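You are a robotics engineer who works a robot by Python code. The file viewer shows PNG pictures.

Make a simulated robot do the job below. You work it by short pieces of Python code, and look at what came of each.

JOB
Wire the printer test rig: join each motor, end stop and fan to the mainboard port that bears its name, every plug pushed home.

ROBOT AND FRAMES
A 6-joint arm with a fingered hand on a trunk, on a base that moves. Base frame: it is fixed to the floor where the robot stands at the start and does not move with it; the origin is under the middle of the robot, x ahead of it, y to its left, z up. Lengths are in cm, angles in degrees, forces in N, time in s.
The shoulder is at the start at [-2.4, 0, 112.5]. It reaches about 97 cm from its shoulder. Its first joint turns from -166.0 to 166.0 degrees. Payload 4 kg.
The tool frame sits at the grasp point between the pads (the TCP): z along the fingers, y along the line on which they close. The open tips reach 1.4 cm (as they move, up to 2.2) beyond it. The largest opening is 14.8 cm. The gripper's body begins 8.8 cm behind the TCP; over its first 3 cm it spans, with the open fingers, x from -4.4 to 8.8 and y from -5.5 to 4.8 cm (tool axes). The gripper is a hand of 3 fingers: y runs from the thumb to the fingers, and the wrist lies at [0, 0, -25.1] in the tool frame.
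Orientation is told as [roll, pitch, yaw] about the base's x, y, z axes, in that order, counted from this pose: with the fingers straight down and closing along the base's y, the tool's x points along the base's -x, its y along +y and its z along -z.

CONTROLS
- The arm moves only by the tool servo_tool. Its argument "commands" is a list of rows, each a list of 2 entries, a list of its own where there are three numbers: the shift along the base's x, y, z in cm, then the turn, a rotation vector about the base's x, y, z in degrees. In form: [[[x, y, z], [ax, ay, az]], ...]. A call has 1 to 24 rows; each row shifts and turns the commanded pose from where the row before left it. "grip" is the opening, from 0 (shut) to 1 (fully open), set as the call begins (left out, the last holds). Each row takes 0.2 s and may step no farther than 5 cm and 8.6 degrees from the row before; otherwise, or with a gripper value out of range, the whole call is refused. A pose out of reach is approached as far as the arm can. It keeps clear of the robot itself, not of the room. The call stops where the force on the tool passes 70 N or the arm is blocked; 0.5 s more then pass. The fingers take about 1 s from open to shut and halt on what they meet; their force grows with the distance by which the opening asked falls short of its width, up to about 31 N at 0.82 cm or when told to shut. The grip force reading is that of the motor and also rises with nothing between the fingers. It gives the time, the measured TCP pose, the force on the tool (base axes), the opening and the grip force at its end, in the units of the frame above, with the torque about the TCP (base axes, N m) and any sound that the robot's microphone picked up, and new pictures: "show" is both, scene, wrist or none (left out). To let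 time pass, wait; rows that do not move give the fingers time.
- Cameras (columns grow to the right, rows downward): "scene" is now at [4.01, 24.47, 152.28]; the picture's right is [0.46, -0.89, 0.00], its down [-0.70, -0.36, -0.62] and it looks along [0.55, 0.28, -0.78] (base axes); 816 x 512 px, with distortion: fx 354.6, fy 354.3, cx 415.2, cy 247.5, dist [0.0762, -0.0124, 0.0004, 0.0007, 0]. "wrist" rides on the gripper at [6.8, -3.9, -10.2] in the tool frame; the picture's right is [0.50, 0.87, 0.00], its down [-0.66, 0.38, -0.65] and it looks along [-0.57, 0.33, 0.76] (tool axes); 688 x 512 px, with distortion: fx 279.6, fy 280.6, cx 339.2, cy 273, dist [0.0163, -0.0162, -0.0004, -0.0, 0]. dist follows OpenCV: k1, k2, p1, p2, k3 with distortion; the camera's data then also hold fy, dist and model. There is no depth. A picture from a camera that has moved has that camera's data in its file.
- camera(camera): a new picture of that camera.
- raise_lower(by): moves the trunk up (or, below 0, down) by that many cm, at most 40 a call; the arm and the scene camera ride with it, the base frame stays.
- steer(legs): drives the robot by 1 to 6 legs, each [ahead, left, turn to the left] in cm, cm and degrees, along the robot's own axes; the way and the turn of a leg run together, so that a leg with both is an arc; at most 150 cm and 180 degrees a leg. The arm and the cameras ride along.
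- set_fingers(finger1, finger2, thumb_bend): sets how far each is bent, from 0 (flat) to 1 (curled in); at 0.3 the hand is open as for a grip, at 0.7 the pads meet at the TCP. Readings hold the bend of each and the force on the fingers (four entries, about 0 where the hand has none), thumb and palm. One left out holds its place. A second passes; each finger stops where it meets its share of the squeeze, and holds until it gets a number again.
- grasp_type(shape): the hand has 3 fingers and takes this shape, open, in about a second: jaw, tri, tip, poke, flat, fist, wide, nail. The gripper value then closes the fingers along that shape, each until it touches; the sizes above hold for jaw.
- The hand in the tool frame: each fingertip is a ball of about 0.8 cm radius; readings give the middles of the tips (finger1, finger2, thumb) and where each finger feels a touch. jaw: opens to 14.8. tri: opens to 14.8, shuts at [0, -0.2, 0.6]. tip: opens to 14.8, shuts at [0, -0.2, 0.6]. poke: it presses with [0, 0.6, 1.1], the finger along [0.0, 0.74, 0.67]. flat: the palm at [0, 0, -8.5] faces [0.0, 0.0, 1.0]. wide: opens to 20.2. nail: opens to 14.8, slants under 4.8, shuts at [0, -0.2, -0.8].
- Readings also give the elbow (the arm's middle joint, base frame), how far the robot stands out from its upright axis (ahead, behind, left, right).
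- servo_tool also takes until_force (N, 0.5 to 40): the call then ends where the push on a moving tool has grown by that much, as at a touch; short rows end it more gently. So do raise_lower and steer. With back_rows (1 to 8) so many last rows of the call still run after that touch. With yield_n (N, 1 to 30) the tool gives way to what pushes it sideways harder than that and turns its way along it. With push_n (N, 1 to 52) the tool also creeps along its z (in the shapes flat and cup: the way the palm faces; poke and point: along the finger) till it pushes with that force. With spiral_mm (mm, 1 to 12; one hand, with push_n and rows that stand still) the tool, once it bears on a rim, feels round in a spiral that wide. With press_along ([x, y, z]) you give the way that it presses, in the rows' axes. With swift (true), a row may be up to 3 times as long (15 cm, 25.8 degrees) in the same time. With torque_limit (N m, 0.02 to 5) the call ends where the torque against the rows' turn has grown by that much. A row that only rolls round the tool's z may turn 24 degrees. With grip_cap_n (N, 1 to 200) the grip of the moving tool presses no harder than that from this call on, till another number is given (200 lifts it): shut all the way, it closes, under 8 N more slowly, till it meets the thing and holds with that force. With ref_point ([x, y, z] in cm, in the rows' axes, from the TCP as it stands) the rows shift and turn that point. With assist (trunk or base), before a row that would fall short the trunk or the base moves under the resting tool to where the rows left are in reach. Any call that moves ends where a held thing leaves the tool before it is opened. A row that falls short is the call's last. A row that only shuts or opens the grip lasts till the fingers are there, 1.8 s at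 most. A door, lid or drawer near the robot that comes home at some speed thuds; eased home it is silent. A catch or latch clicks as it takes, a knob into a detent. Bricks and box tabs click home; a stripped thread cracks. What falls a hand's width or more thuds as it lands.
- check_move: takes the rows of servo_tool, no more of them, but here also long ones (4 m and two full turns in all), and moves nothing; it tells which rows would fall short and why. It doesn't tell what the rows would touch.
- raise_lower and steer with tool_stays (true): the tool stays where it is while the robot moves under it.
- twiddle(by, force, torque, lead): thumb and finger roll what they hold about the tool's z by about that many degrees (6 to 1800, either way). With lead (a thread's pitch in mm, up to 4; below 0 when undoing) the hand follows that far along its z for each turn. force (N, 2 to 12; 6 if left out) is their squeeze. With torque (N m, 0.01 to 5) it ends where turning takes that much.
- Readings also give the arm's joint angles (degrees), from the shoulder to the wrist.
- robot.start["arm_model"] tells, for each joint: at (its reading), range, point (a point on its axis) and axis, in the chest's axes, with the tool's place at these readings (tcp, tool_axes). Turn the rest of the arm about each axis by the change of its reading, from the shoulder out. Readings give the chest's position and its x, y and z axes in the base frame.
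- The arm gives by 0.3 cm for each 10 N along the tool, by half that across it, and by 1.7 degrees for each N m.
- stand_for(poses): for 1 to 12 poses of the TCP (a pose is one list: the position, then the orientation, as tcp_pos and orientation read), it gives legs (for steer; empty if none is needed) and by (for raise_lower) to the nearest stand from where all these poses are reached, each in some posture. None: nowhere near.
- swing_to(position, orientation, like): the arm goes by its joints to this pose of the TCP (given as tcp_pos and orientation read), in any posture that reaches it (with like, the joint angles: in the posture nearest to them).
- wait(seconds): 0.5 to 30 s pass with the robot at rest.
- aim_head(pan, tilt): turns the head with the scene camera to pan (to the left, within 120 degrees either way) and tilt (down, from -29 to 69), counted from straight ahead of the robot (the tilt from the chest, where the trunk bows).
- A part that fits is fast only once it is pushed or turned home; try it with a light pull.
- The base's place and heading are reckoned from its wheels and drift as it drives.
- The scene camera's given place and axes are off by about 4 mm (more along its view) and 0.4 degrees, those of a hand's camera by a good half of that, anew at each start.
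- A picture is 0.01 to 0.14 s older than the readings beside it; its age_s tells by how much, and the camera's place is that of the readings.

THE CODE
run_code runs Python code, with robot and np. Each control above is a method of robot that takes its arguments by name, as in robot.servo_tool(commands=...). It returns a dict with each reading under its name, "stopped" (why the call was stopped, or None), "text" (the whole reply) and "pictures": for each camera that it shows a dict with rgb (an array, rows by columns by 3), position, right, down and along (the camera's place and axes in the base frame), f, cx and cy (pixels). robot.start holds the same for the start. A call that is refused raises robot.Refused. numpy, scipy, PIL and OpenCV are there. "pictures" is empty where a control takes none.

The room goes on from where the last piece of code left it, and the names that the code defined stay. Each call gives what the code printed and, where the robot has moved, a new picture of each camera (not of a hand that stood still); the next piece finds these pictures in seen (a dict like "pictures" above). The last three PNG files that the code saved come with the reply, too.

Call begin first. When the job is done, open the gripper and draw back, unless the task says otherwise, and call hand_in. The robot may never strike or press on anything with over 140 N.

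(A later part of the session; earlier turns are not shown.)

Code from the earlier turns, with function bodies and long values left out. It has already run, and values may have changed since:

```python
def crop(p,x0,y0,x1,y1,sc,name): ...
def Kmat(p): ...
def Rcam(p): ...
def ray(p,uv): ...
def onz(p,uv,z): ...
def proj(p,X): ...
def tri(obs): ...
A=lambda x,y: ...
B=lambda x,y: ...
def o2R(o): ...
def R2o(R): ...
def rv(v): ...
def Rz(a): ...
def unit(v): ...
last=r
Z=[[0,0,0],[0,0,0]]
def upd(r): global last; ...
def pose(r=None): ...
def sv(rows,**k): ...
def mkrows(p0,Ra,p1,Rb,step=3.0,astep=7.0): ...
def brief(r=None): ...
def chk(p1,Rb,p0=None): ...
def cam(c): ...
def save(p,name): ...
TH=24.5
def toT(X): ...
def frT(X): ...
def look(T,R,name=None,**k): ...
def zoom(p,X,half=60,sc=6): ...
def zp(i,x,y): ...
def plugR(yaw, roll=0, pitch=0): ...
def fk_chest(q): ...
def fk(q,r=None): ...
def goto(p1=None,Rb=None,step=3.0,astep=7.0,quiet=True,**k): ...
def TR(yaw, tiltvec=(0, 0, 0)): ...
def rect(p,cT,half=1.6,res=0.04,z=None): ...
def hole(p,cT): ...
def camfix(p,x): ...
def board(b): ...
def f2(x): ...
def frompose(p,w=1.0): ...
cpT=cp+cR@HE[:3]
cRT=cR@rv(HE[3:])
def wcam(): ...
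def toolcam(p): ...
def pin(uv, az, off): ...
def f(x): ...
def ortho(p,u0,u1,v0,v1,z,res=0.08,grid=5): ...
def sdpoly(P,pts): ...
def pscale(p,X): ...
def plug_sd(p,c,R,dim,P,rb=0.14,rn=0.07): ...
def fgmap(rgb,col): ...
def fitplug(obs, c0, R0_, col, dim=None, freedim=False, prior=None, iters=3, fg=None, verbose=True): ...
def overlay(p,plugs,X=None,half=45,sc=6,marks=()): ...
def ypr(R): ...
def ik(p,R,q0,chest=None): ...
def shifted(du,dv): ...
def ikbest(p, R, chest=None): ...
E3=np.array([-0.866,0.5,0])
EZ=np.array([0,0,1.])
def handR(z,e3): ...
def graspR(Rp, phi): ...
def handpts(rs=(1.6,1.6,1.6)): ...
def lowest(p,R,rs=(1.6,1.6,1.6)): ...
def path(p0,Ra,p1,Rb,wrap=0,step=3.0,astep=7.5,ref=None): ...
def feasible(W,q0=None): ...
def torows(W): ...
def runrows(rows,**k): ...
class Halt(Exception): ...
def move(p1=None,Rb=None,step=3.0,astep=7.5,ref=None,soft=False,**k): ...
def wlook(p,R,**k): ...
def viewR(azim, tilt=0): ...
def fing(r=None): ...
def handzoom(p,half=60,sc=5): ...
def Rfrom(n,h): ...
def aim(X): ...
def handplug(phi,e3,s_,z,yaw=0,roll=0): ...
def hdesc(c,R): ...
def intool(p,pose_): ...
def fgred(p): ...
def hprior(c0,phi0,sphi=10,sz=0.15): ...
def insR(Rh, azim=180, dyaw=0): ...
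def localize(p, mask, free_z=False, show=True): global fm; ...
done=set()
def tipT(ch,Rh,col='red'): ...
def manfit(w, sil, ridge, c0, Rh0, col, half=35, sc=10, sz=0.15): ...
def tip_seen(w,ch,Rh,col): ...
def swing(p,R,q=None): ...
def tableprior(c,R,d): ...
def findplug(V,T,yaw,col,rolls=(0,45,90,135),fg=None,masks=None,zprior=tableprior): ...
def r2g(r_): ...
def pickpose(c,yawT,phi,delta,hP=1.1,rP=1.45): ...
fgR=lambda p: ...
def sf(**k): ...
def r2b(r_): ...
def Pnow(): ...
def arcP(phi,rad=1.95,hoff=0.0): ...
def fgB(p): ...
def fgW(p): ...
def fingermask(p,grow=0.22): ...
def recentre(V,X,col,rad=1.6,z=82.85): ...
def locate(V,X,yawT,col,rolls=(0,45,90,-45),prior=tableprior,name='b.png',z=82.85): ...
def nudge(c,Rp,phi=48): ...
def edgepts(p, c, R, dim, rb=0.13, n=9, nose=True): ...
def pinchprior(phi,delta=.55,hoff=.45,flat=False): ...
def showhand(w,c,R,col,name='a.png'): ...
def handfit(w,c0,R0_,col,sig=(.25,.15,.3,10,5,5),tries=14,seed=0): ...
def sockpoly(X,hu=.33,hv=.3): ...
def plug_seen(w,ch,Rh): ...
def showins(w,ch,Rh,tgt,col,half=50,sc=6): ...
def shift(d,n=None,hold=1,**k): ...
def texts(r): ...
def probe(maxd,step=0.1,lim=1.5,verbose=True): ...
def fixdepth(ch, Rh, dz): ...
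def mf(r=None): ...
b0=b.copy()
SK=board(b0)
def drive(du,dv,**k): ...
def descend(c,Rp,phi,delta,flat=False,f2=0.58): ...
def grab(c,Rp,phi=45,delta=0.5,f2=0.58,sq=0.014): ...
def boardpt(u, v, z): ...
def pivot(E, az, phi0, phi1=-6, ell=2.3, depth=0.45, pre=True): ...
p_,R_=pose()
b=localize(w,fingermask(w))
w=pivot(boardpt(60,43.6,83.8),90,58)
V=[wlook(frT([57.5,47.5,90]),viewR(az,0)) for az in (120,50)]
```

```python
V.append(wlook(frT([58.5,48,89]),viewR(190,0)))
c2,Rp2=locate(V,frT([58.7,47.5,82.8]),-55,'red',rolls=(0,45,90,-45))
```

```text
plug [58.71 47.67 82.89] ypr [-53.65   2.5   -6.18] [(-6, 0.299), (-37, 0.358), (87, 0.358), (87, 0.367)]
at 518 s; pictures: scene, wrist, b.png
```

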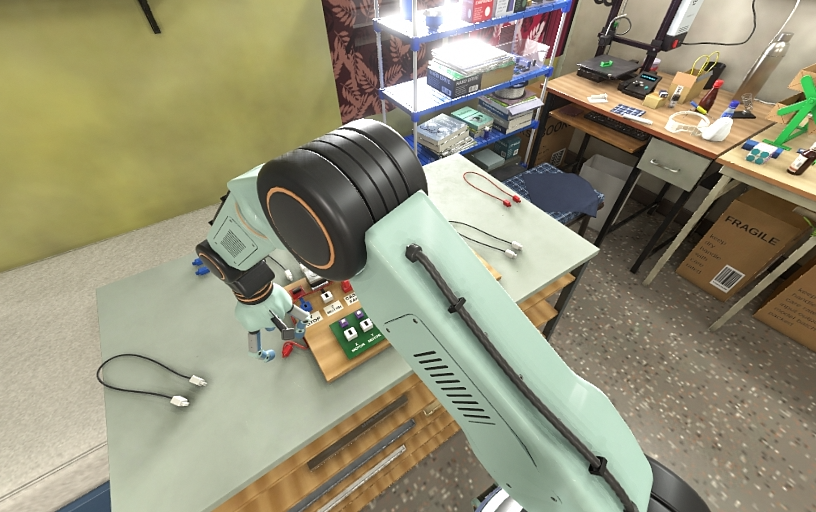

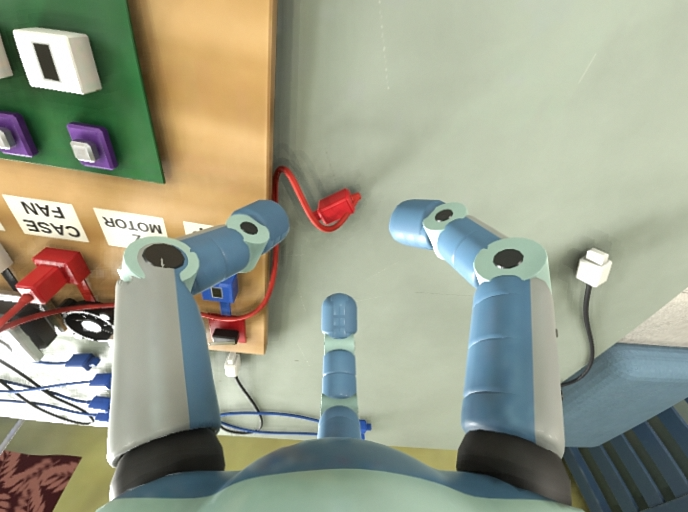

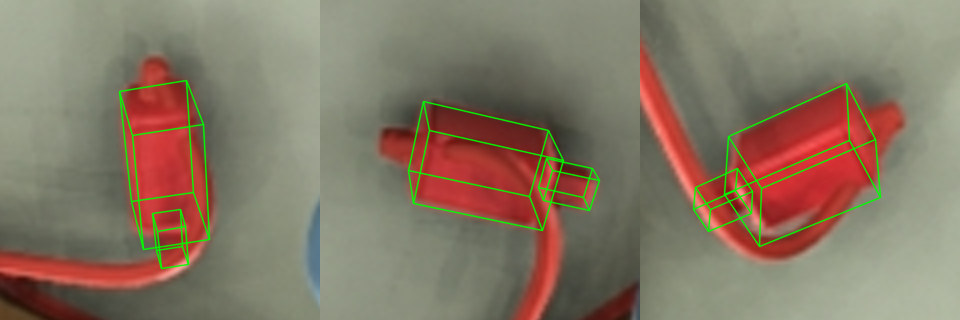

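```python
def grab(c,Rp,phi=44,delta=0.5,f2=0.58,sq=0.016):
    flat=abs(ypr(Rp)[2])>50;descend(c,Rp,phi,delta,flat,f2);bc=0.651 if flat else 0.665
    sv([[[0,0,.03],[0,0,0]],Z])
    g=[wcam()];sf(finger1=bc,thumb_bend=bc);g.append(wcam())
    sf(finger1=bc+sq+.004,thumb_bend=bc+sq-.004);fing()
    r=sv([[[0,0,.2],[0,0,0]]]*2+[[[0,0,.6],[0,0,0]]]*3+[Z]);fing();g.append(wcam())
    save(np.hstack([handzoom(q,45,4) for q in g]),'a.png')
    if r['stopped'] or min(r['finger forces'][0],r['finger forces'][4])<2: raise Halt('not held %s'%r['stopped'])
    return flat
flat=grab(c2,Rp2,44,0.5)
move(frT([59,46,94]),viewR(150,15),step=1.5,astep=6)
move(frT([60,38,106]),viewR(180,0),step=1.5,astep=6)
s1=aim(frT([58,20,85]))
move(frT([52,20,103]),viewR(180,0),step=1.5);brief()
```

```text
down at [ 0.11 -0.04  0.18]
tips(e3,s,z) [[-0.92, -1.67, 0.62], [3.24, 0.03, 0.63], [-0.91, 1.65, 0.58]] touch [] ff [0.0, 0.0, 0.1, 0.0, 0.3, 0.0] gf 0.2 F [0.5, 0.8, 0.5]
tips(e3,s,z) [[-0.51, -1.15, 0.64], [3.24, 0.03, 0.63], [-0.83, 1.16, 0.57]] touch [[-0.6, -0.56, 0.53], None, [-0.64, 0.69, 0.62]] ff [7.3, 0.0, 0.0, 0.1, 7.4, 0.0] gf 7.3 F [-0.1, -0.9, -0.3]
tips(e3,s,z) [[-0.51, -1.15, 0.64], [3.24, 0.03, 0.63], [-0.83, 1.16, 0.57]] touch [[-0.56, -0.55, 0.58], None, [-0.66, 0.73, 0.64]] ff [7.4, 0.1, 0.1, 0.1, 7.4, 0.1] gf 7.4 F [-0.3, 0.2, 0.3]
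t 538.8 p [38.99, 39.84, 103.01] o [0.0, -0.1, -5.4] F [0.3, -0.3, 0.2] w 0.81 ff [7.2, 0.0, 0.1, 0.1, 7.2, 0.1] J [11.9, 15.2, 0.0, 103.9, 2.0, 53.4, -73.5]
at 539 s; pictures: scene, wrist, a.png
```

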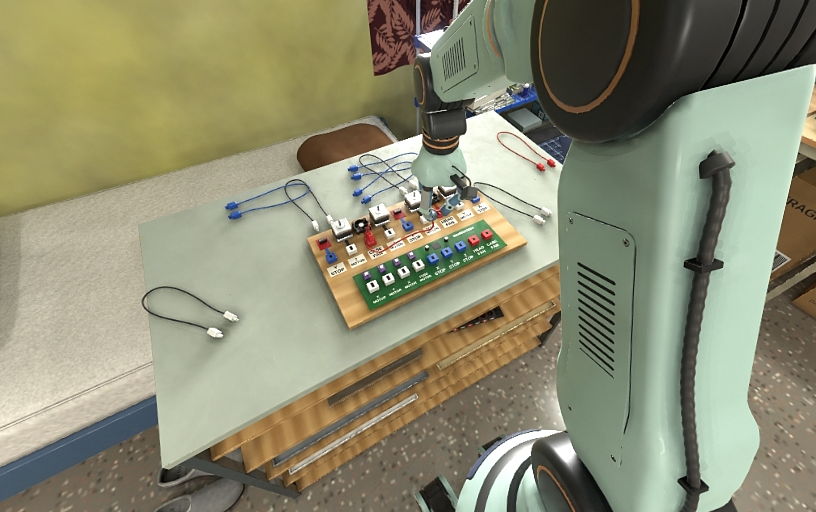

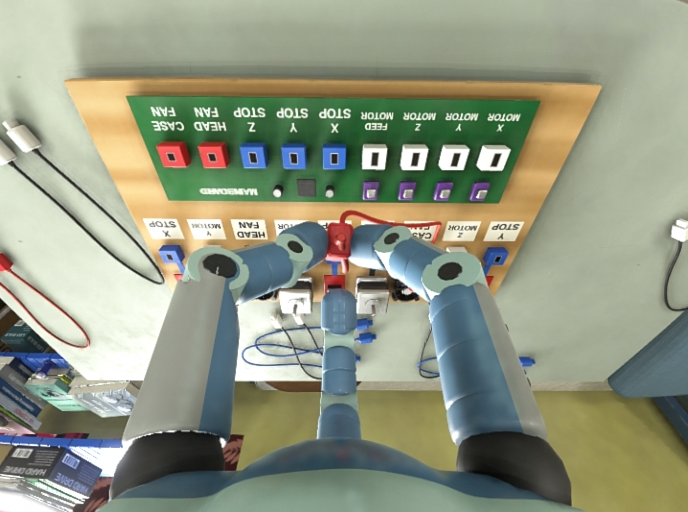

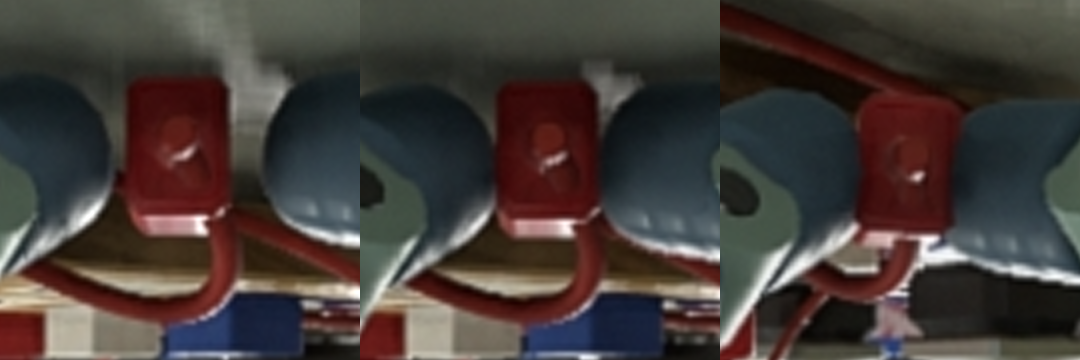

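```python
def relocalize(w=None):
    global SK
    w=w or wcam();b=localize(w,fingermask(w))
    if b is not None: b0[[0,1,3]]=b[[0,1,3]];SK=board(b0)
    return w
relocalize()
sf(finger2=0.635);fing()
move(frT([46,6,92]),viewR(180,0),step=1.5);move(frT([44,-0.3,88]),viewR(180,0),step=.7,until_force=2);brief()
w=wcam();save(handzoom(w,70,6),'a.png')
```

```text
board [-0.16  0.22  0.14  0.01] ['pXM', 'pYM', 'pZM', 'pFM', 'pXS', 'pYS', 'pZS', 'pHF', 'pCF', 'dXS'] rms px 0.1
tips(e3,s,z) [[-0.91, -1.14, 0.68], [2.07, 0.02, 0.57], [-0.73, 1.22, 0.77]] touch [[-0.79, -0.63, 0.7], None, [-0.74, 0.67, 0.68]] ff [4.3, 0.1, 0.0, 0.0, 4.4, 0.0] gf 4.1 F [0.7, 1.0, -1.0]
t 546.2 p [40.21, 18.04, 88.06] o [0.2, 0.1, -5.5] F [-0.6, 1.4, -0.8] w 0.91 ff [4.9, 0.0, 0.0, 0.0, 4.5, 0.0] J [37.3, 32.6, 0.0, 106.5, 8.2, 35.2, -104.3]
at 546 s; pictures: scene, wrist, a.png
```

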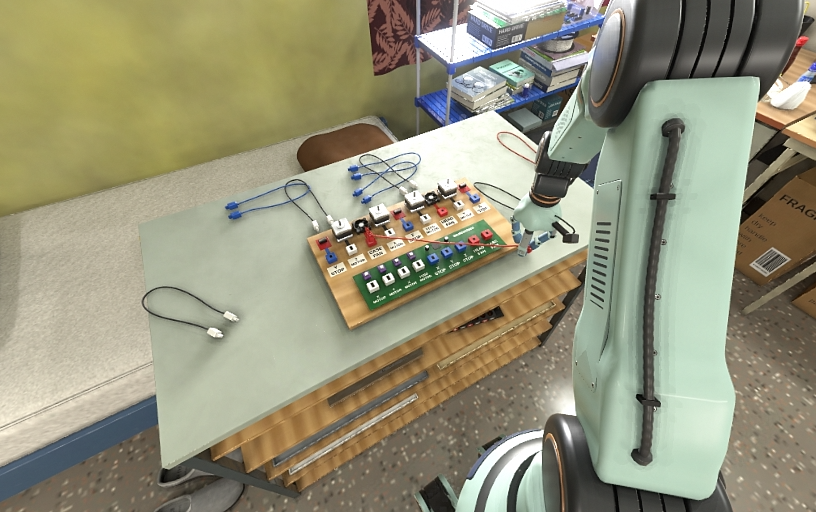

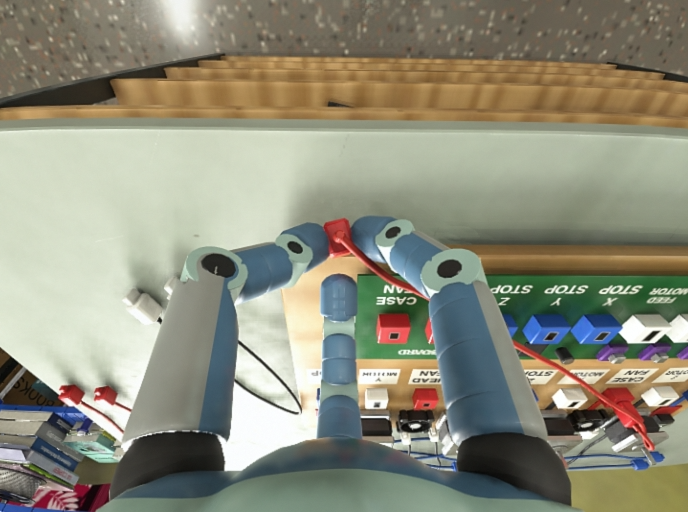

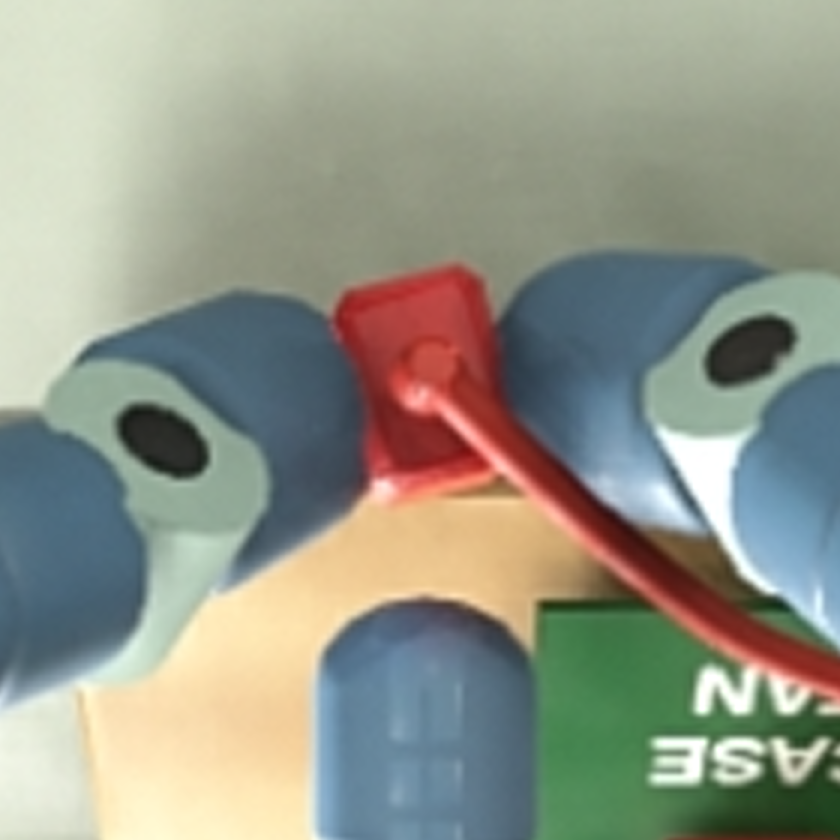

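```python
shift(frT([0.3,4,0]))
sf(finger1=0.686,thumb_bend=0.678);fing();save(handzoom(wcam(),45,6),'a.png')
w=pivot(boardpt(46.85,4,83.8),180,43,depth=0.38)
```

```text
tips(e3,s,z) [[-1.03, -1.13, 0.9], [2.07, 0.02, 0.57], [-0.72, 1.17, 0.55]] touch [[-0.81, -0.66, 0.74], None, [-0.88, 0.67, 0.66]] ff [2.3, 0.1, 0.1, 0.0, 2.3, 0.1] gf 2.0 F [-0.4, -0.3, -0.5]
wall at 1.74 expected 1.57 True
[(1.0, 2.5, 4.3), (0.1, -0.1, 4.2), (0.5, -0.1, 4.3), (0.9, 0.6, 4.4), (0.7, 0.4, 4.4), (0.8, 0.1, 4.5), (1.3, -0.1, 4.7)]
tips(e3,s,z) [[-0.71, -0.97, 0.69], [1.99, -0.02, 0.6], [-0.82, 1.36, 0.78]] touch [[-0.71, -0.32, 0.71], None, [-0.78, 0.77, 0.7]] ff [4.5, 0.1, 0.1, 0.0, 4.4, 0.0] gf 4.4 F [-0.2, 0.9, 0.0]
at 561 s; pictures: scene, wrist, a.png, b.png
```

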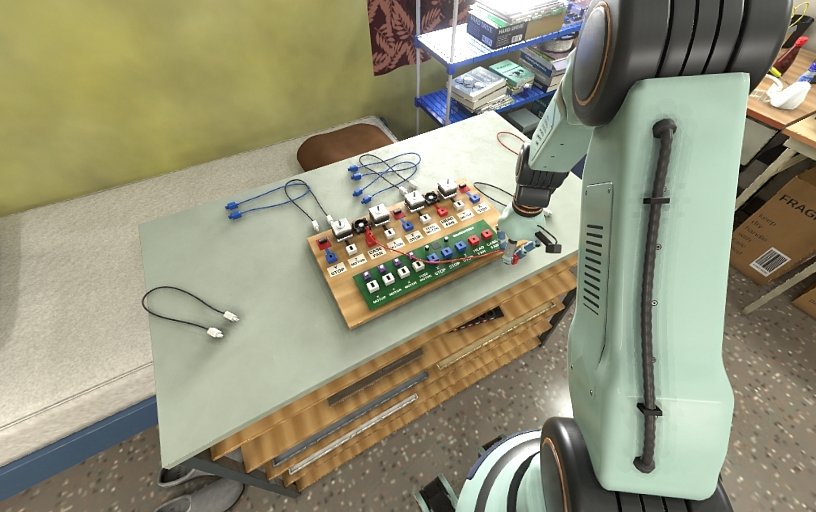

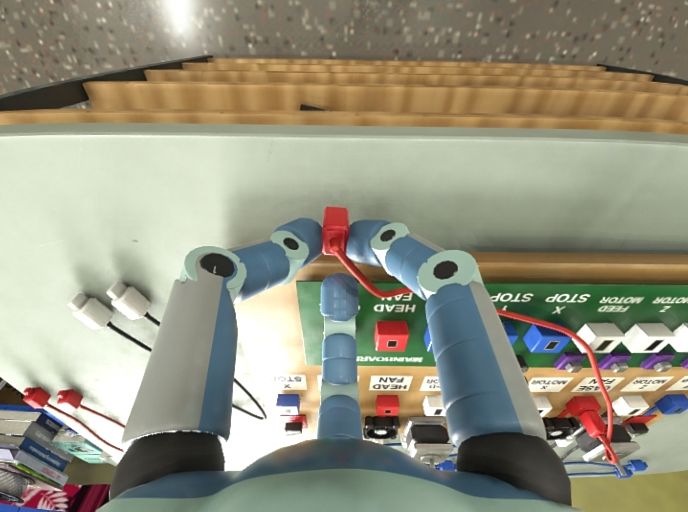

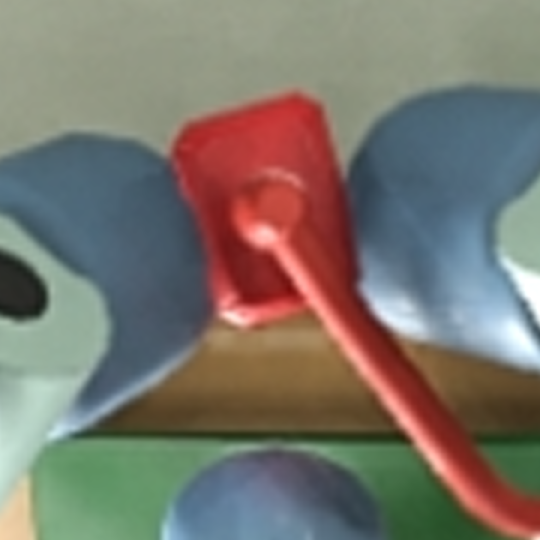

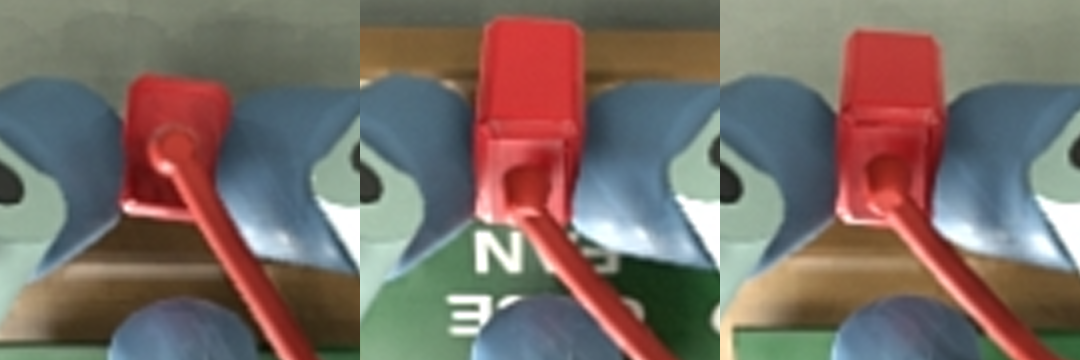

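```python
DIM={'red':[2.1,1.12,1.55,.8,.5,.6],'blue':[2.1,1.12,1.55,.8,.5,.82],'white':[2.1,1.12,1.55,.8,.5,1.14]}
def close3(cap=18):
    sv([Z]*8,grip=0.0,grip_cap_n=cap);upd(robot.wait(seconds=2));fing();return wcam()
w=close3()
ch,Rh=handfit(w,*pinchprior(8,delta=.45),'red',sig=(.15,.15,.3,10,5,5));showhand(w,ch,Rh,'red')
def hover(name,ch,Rh,col,azim,h=2.2):
    Ri=insR(Rh,azim);tgt=frT(SK[name])
    p=tgt+[0,0,h]-Ri@tipT(ch,Rh,col);p0=pose()[0]
    if p0[2]<p[2]+1: move([p0[0],p0[1],p[2]+1],step=1.5)
    move(p+[0,0,1],Ri,step=1.5,astep=6);shift([0,0,-1])
    w=relocalize();tgt=frT(SK[name]);err=tip_seen(w,ch,Rh,col)-tgt;print('tip-hole',toT(err),last['joint angles'])
    save(np.hstack([zoom(w,plug_seen(w,ch,Rh)[0],50,6)[0],showins(w,ch,Rh,tgt,col)]),'b.png');return err
err=hover('pCF',ch,Rh,'red',0)
```

```text
tips(e3,s,z) [[-0.3, -0.9, 0.5], [0.26, -0.02, 0.23], [-0.67, 1.22, 0.69]] touch [[-0.4, -0.43, 0.51], [-0.22, 0.0, 0.44], [-0.7, 0.75, 0.57]] ff [13.4, 5.3, 0.0, 0.1, 13.6, 0.1] gf 12.1 F [0.5, -0.4, -0.6]
hand {'c': [-1.08, 0.04, 1.11], 'phi': 7.5, 'yaw': -0.3, 'roll': 5.7} tip [-0.84  0.03  2.94] [(-34.1, 7.5), (-34.1, 7.5), (-34.1, 7.6), (-34.1, 7.5)]
board [-0.02 -0.01 -0.14  0.  ] ['pYS', 'pZS', 'pHF', 'pCF', 'dHF', 'dXS'] rms px 0.06
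tip-hole [0.06 0.03 2.35] [25.6, 39.0, 0.0, 85.7, -1.0, 54.6, -91.0]
at 569 s; pictures: scene, wrist, a.png, b.png
```

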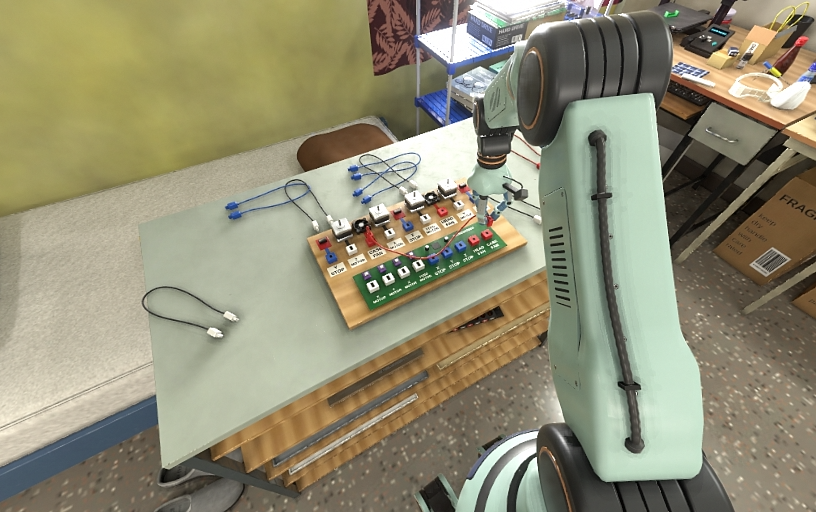

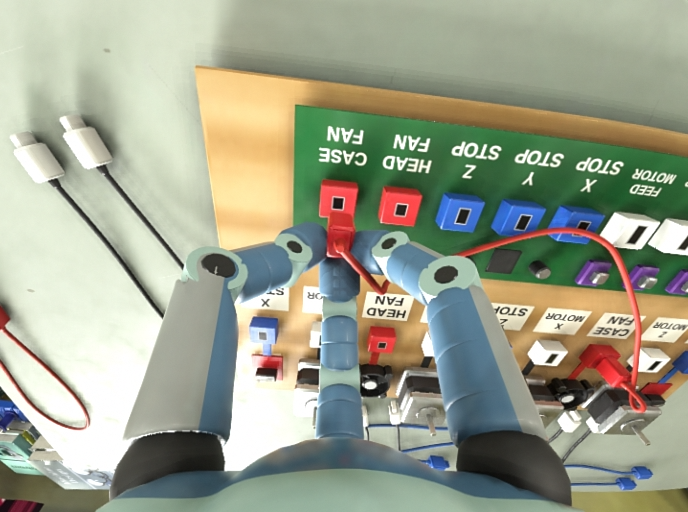

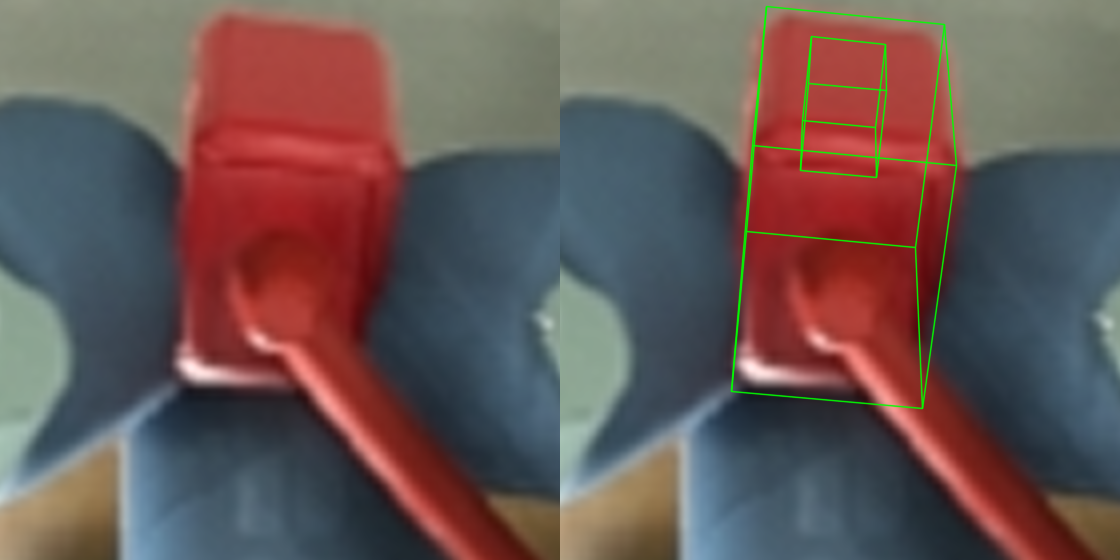

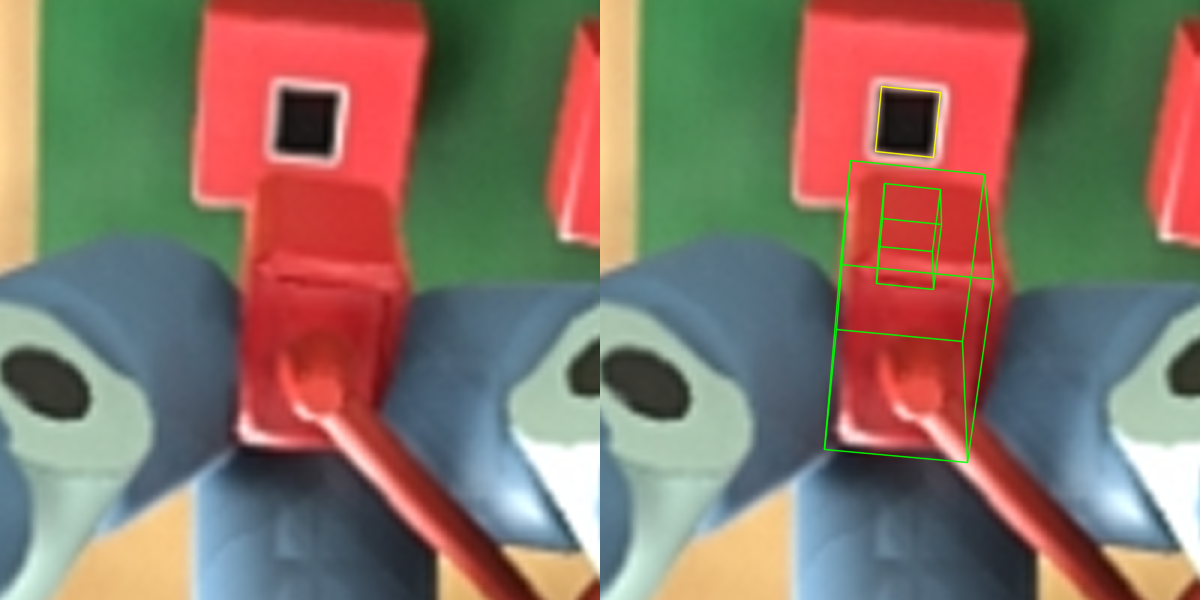

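```python
def refit(w,ch,Rh,col):
    return handfit(w,ch,Rh,col,sig=(.03,.15,.12,1.5,1.5,2),tries=5)
def insert(name,ch,Rh,col,side=1,touch=True):
    global ST
    def meas():
        nonlocal ch,Rh
        w=relocalize();ch,Rh=refit(w,ch,Rh,col);tgt=frT(SK[name]);return w,tgt,tip_seen(w,ch,Rh,col)-tgt
    w,tgt,err=meas()
    if touch:
        shift(-err+frT([0,0.72*side,0.5]))
        d,F=probe(1.3,lim=1.2,verbose=False)
        if d is None: raise Halt('no top found')
        w,tgt,err=meas();dz=-(err[2]+0.03);print('touch after',d,F,'tip-hole',toT(err),'depth fix',round(dz,2))
        if abs(dz)>0.6: ST=(ch,Rh);raise Halt('odd depth')
        ch=fixdepth(ch,Rh,dz);err=tip_seen(w,ch,Rh,col)-tgt
        shift([0,0,.35+F[2]/17]);err[2]=.35
    else:
        shift(-err+[0,0,.35]);err=np.array([0,0,.35])
    shift(-err*[1,1,0])
    w,tgt,err=meas();print('over hole',toT(err))
    if np.hypot(err[0],err[1])>0.04:
        shift(-err*[1,1,0]);w,tgt,err=meas();print('over hole',toT(err))
    pics=[showins(w,ch,Rh,tgt,col,40,5)];ST=(ch,Rh);log=[];snap=False
    for i in range(22):
        F=mf() if i else np.zeros(3);lat=np.clip(F[:2]*0.035,-.06,.06)*(np.abs(F[:2])>.5)
        r=sv([[frT([lat[0],lat[1],-.12]).tolist(),[0,0,0]],Z,Z,Z]);F=mf();tx=texts(r);log.append('%.1f/%.1f/%.1f%s'%(*F,'*'+str(tx) if tx else ''))
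        if any('snap' in t or 'click' in t for t in tx): snap=True;break
        if F[2]>13.5 or r['stopped']: break
    print(' '.join(log))
    if snap: d,F=probe(0.7,lim=11,verbose=False);print('home force',F,texts(last))
    w,tgt,err=meas();print('end tip-hole',toT(err),'snap',snap);fing();pics.append(showins(w,ch,Rh,tgt,col,40,5));save(np.hstack(pics),'a.png')
    ST=(ch,Rh);return snap
def release(name,up=4.5):
    F=mf()[2];shift([0,0,max(0,F-2)/17],hold=3)
    for i in range(8):
        r=shift([0,0,.08],hold=3)
        if mf()[2]<-1.5: break
    print('pull',mf(),texts(r));held=mf()[2]<-1.5
    shift([0,0,-.1]);sv([Z]*4,grip=r2g(1.9),grip_cap_n=200)
    n=int(np.ceil(up/.75));r=sv([[[0,0,up/n],[0,0,0]]]*n+[Z],until_force=2.5);print('up',r['stopped'],r['finger forces'])
    if held: done.add(name)
    return held
ok=insert('pCF',ch,Rh,'red',side=-1)
```

```text
board [-0. -0. -0.  0.] ['pYS', 'pZS', 'pHF', 'pCF', 'dHF', 'dXS'] rms px 0.06
hand {'c': [-1.07, -0.05, 1.1], 'phi': 7.5, 'yaw': -0.7, 'roll': 6.1} tip [-0.83 -0.07  2.93] [(-35.3, 7.5), (-35.3, 7.5), (-34.5, 7.2)]
board [-0.08  0.05 -0.05 -0.01] ['pYS', 'pZS', 'pHF', 'dHF', 'dXS'] rms px 0.14
hand {'c': [-1.06, -0.03, 1.09], 'phi': 7.0, 'yaw': -0.5, 'roll': 6.1} tip [-0.83 -0.05  2.93] [(-31.5, 7.0), (-31.5, 7.0), (-30.5, 7.1)]
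touch after 0.5 [ 0.5  -0.14  1.9 ] tip-hole [ 0.09 -0.8   0.02] depth fix -0.05
board [ 0.03 -0.   -0.03  0.06] ['pYS', 'pZS', 'dHF'] rms px 0.07
hand {'c': [-1.06, -0.03, 1.14], 'phi': 7.5, 'yaw': -0.5, 'roll': 6.1} tip [-0.81 -0.04  2.98] [(-31.1, 7.5), (-31.1, 7.5), (-30.2, 7.2)]
over hole [0.05 0.02 0.26]
board [ 0.06 -0.05  0.04 -0.03] ['pYS', 'pZS', 'dHF', 'dXS'] rms px 0.24
hand {'c': [-1.02, -0.03, 1.14], 'phi': 9.3, 'yaw': -0.5, 'roll': 6.5} tip [-0.72 -0.05  2.96] [(-26.8, 9.3), (-26.8, 9.3), (-25.8, 9.1)]
over hole [-0.03 -0.05  0.25]
0.0/0.2/-0.1 -0.3/-0.0/0.0 -0.4/-0.3/0.7 -0.1/-0.6/1.7 0.4/0.7/2.7 0.4/-0.0/1.7*['stopped in row 4: the held thing left the tool; the commanded pose is now the measured one']
board [ 0.    0.13 -0.07  0.09] ['pYS', 'pZS', 'dHF'] rms px 0.11
hand {'c': [-1.05, -0.0, 1.14], 'phi': 9.8, 'yaw': -1.8, 'roll': 7.6} tip [-0.73 -0.06  2.97] [(-8.8, 9.8), (-8.6, 7.7), (-7.6, 9.1)]
end tip-hole [-0.03  0.04 -0.29] snap False
tips(e3,s,z) [[-0.13, -0.58, 0.66], [0.08, 0.29, 0.52], [-0.6, 1.12, 0.42]] touch [] ff [0.1, 0.0, 0.1, 0.0, 0.1, 0.0] gf 7.8 F [0.7, 0.9, 0.7]
at 583 s; pictures: scene, wrist, a.png
```

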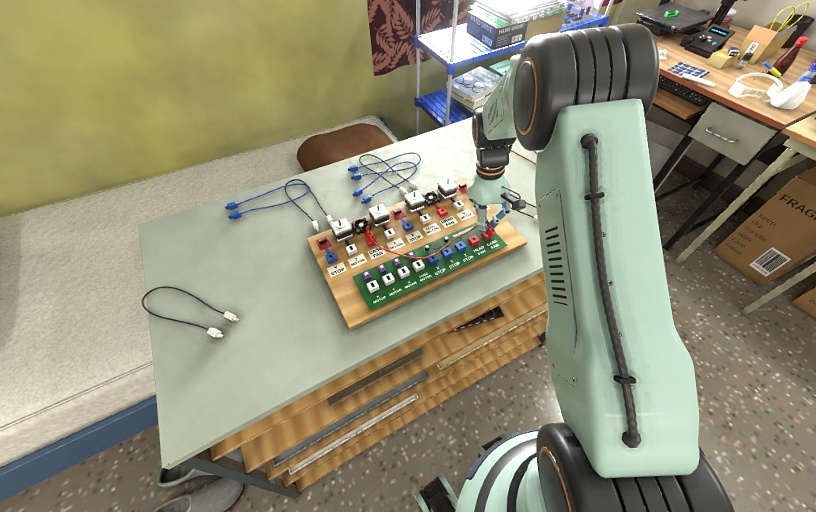

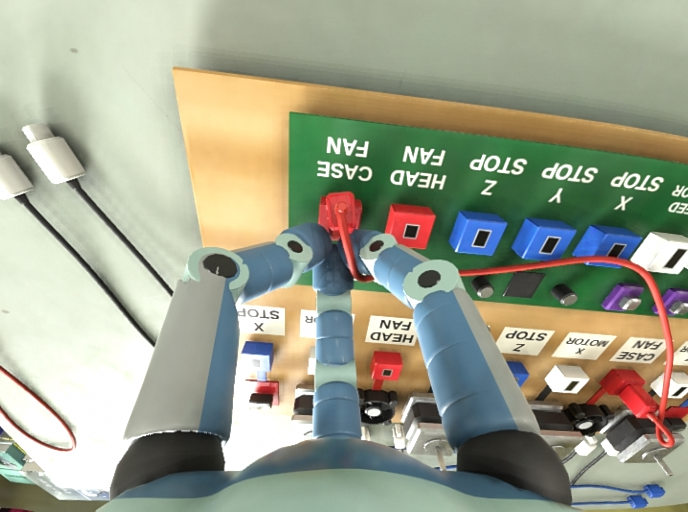

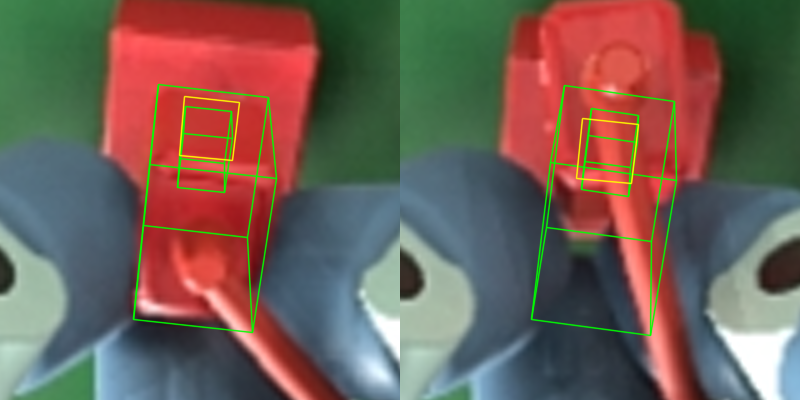

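```python
w=wcam();s1=aim(frT(SK['pCF']))
save(np.hstack([zoom(w,frT(SK['pCF']),45,8)[0],zoom(s1,frT(SK['pCF'])+[0,0,1],24,15)[0]]),'a.png')
tg=frT(SK['pCF'])
for ph in (20,35,50):
    n=frT([np.sin(np.radians(ph)),0,-np.cos(np.radians(ph))]);R=Rfrom(n,frT([1,0,0.01]));c=tg-n*1.6
    print(ph,proj(w,[c-n*1.05,c-n*1.55]))
```

```text
20 [[340.85 226.36]
 [341.29 227.18]]
35 [[342.29 210.41]
 [343.07 207.42]]
50 [[343.45 195.53]
 [344.49 189.05]]
at 585 s; pictures: scene, wrist, a.png
```

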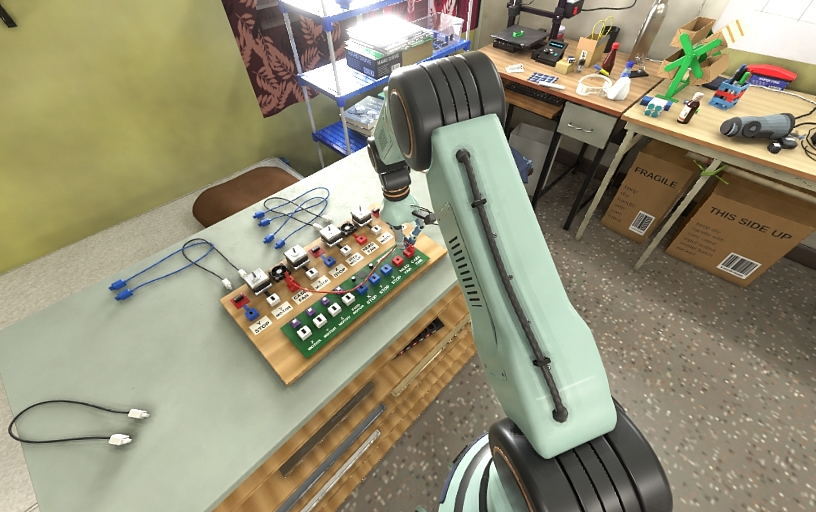

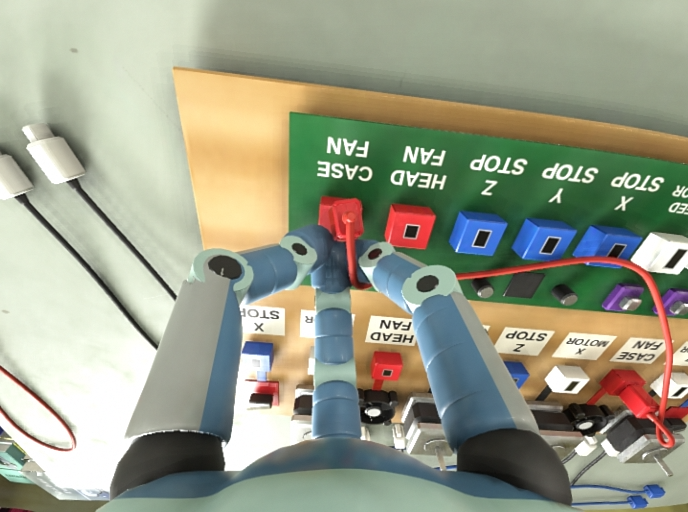

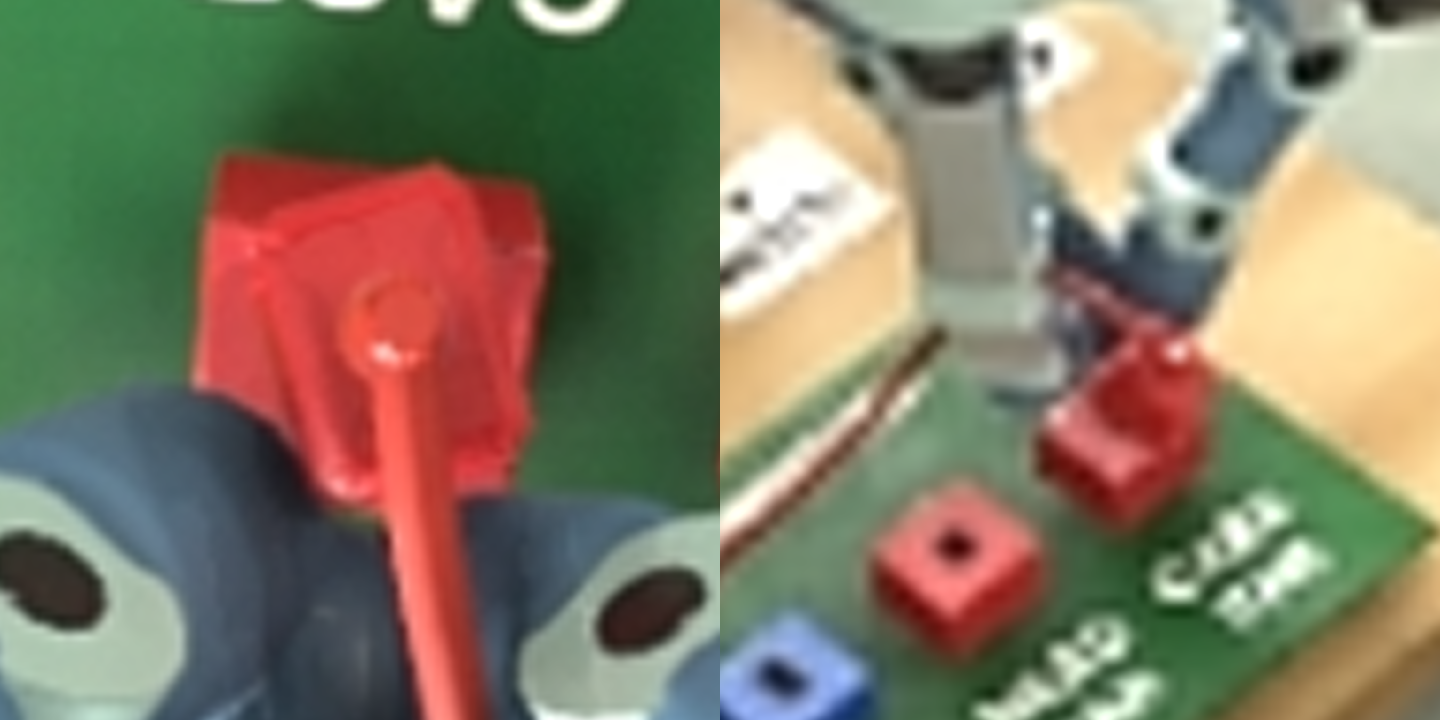

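```python
g=[]
for r_ in (1.0,1.6,2.4):
    shift(frT([.15,0,.05]),hold=3,grip=r2g(r_),grip_cap_n=5);g.append(wcam())
fing();s1=cam('scene')
save(np.hstack([zoom(q,frT(SK['pCF']),60,3)[0] for q in g]+[zoom(s1,frT(SK['pCF'])+[0,0,1],20,9)[0]]),'a.png')
```

```text
tips(e3,s,z) [[-1.27, -2.1, 0.57], [2.34, -0.03, 0.57], [-1.14, 2.05, 0.58]] touch [] ff [0.0, 0.0, 0.0, 0.0, 0.0, 0.0] gf 0.0 F [0.1, -0.3, -0.4]
at 587 s; pictures: scene, wrist, a.png
```

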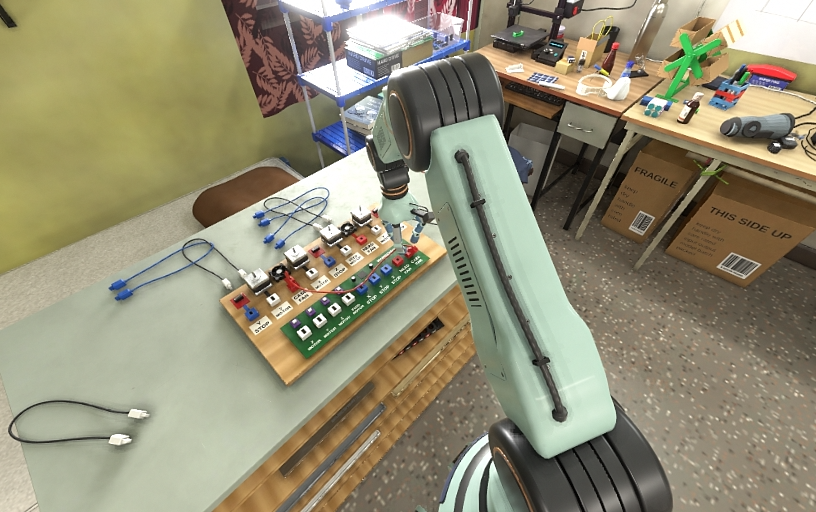

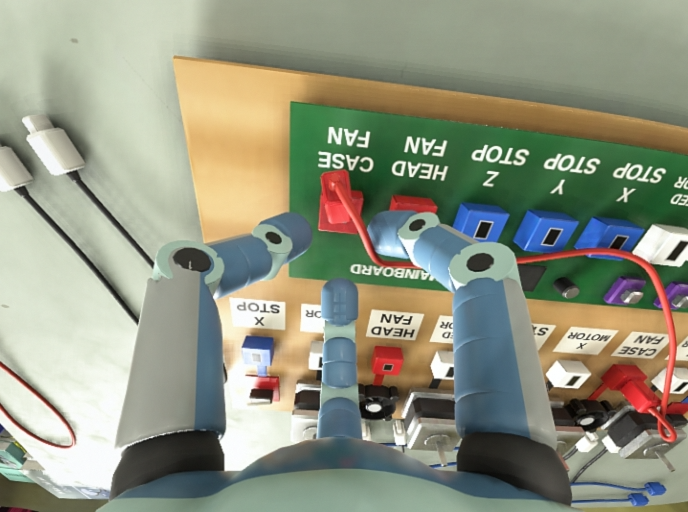

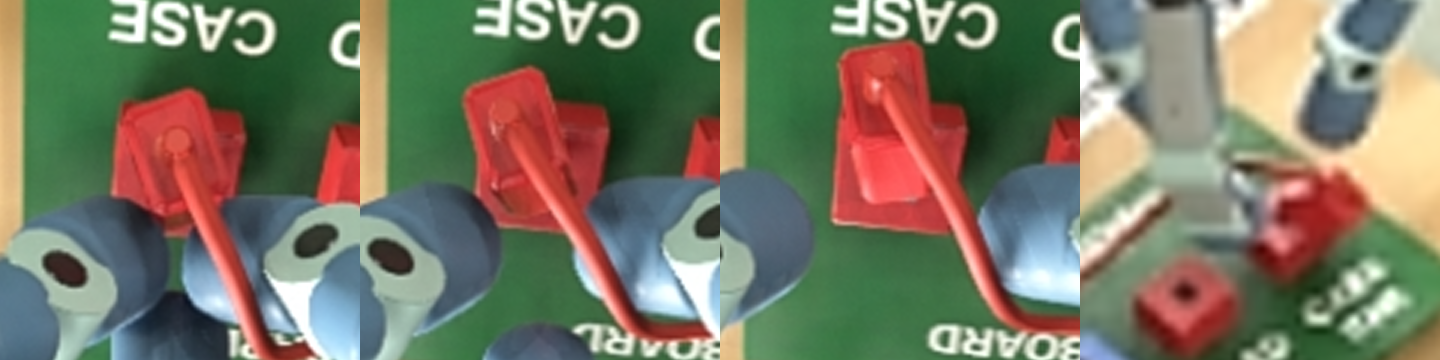

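```python
w=relocalize();tg=frT(SK['pCF']);M=Rcam(w)@cRT.T
def totool(w,c,R):
    M=Rcam(w)@cRT.T;return cpT+M.T@(c-w['position']),M.T@R
n=unit(frT([np.sin(np.radians(52)),0.12,-np.cos(np.radians(52))]));R=Rfrom(n,frT([0,0,1]));c=tg+[0,0,.0]-n*1.75
c_,R_=totool(w,c,R)
c_,R_=handfit(w,c_,R_,'red',sig=(.15,.3,.3,8,8,10),tries=16);c3,R3=plug_seen(w,c_,R_)
print(toT(c3-tg),ypr(R3),toT(c3+R3[:,0]*1.85-tg))
save(np.hstack([zoom(w,c3,45,6)[0],overlay(w,[(c3,R3,DIM['red'])],half=45,sc=6)]),'a.png')
```

```text
board [-0.11 -0.09  0.06 -0.02] ['pYS', 'dHF'] rms px 0.03
hand {'c': [-2.66, 0.06, 1.62], 'phi': 57.7, 'yaw': -10.3, 'roll': 1.2} tip [-1.12 -0.27  2.6 ] [(-30.0, 57.7), (-29.9, 57.8), (-29.3, 64.4), (-28.4, 58.9)]
[-1.32 -0.25  1.35] [18.67 39.11  9.34] [0.04 0.21 0.18]
at 587 s; pictures: a.png
```

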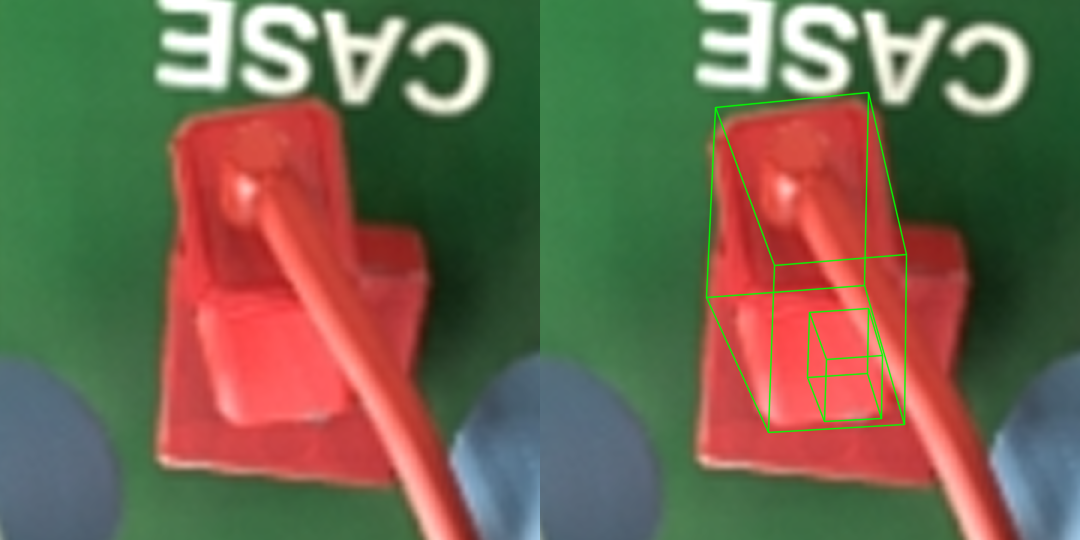

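```python
c3=tg+frT([-1.3,-.2,1.3]);R3=plugR(TH+12,-4,39)
R=graspR(R3,10);p=c3-0.4*R3[:,0]-R@(-0.72*E3+0.6*EZ);print(lowest(p,R,(2.4,)*3),ikbest(p,R))
W=path(*pose(),p,R,step=.3,astep=3);print(feasible(W),len(W));rows=torows(W);g=[]
for i in range(0,len(rows),5):
    sv(rows[i:i+5]+[Z],until_force=2);g.append(wcam())
fing()
save(np.hstack([zoom(q,c3,60,3)[0] for q in g]),'a.png')
```

```text
{'f1': np.float64(85.87), 'f2': np.float64(88.33), 'th': np.float64(86.09), 'body': np.float64(92.42), 'cam': np.float64(89.7)} (array([ 43.,  35.,   0., 121., 103.,  38., 146.]), True)
(False, ('joint', 6, array([  38.,   32.,    0.,  114.,   71.,   26., -175.]))) 18
tips(e3,s,z) [[-1.27, -2.1, 0.57], [2.34, -0.03, 0.57], [-1.14, 2.05, 0.58]] touch [] ff [0.0, 0.0, 0.1, 0.0, 0.0, 0.0] gf 0.1 F [-0.1, 0.8, -0.3]
at 592 s; pictures: scene, wrist, a.png
```

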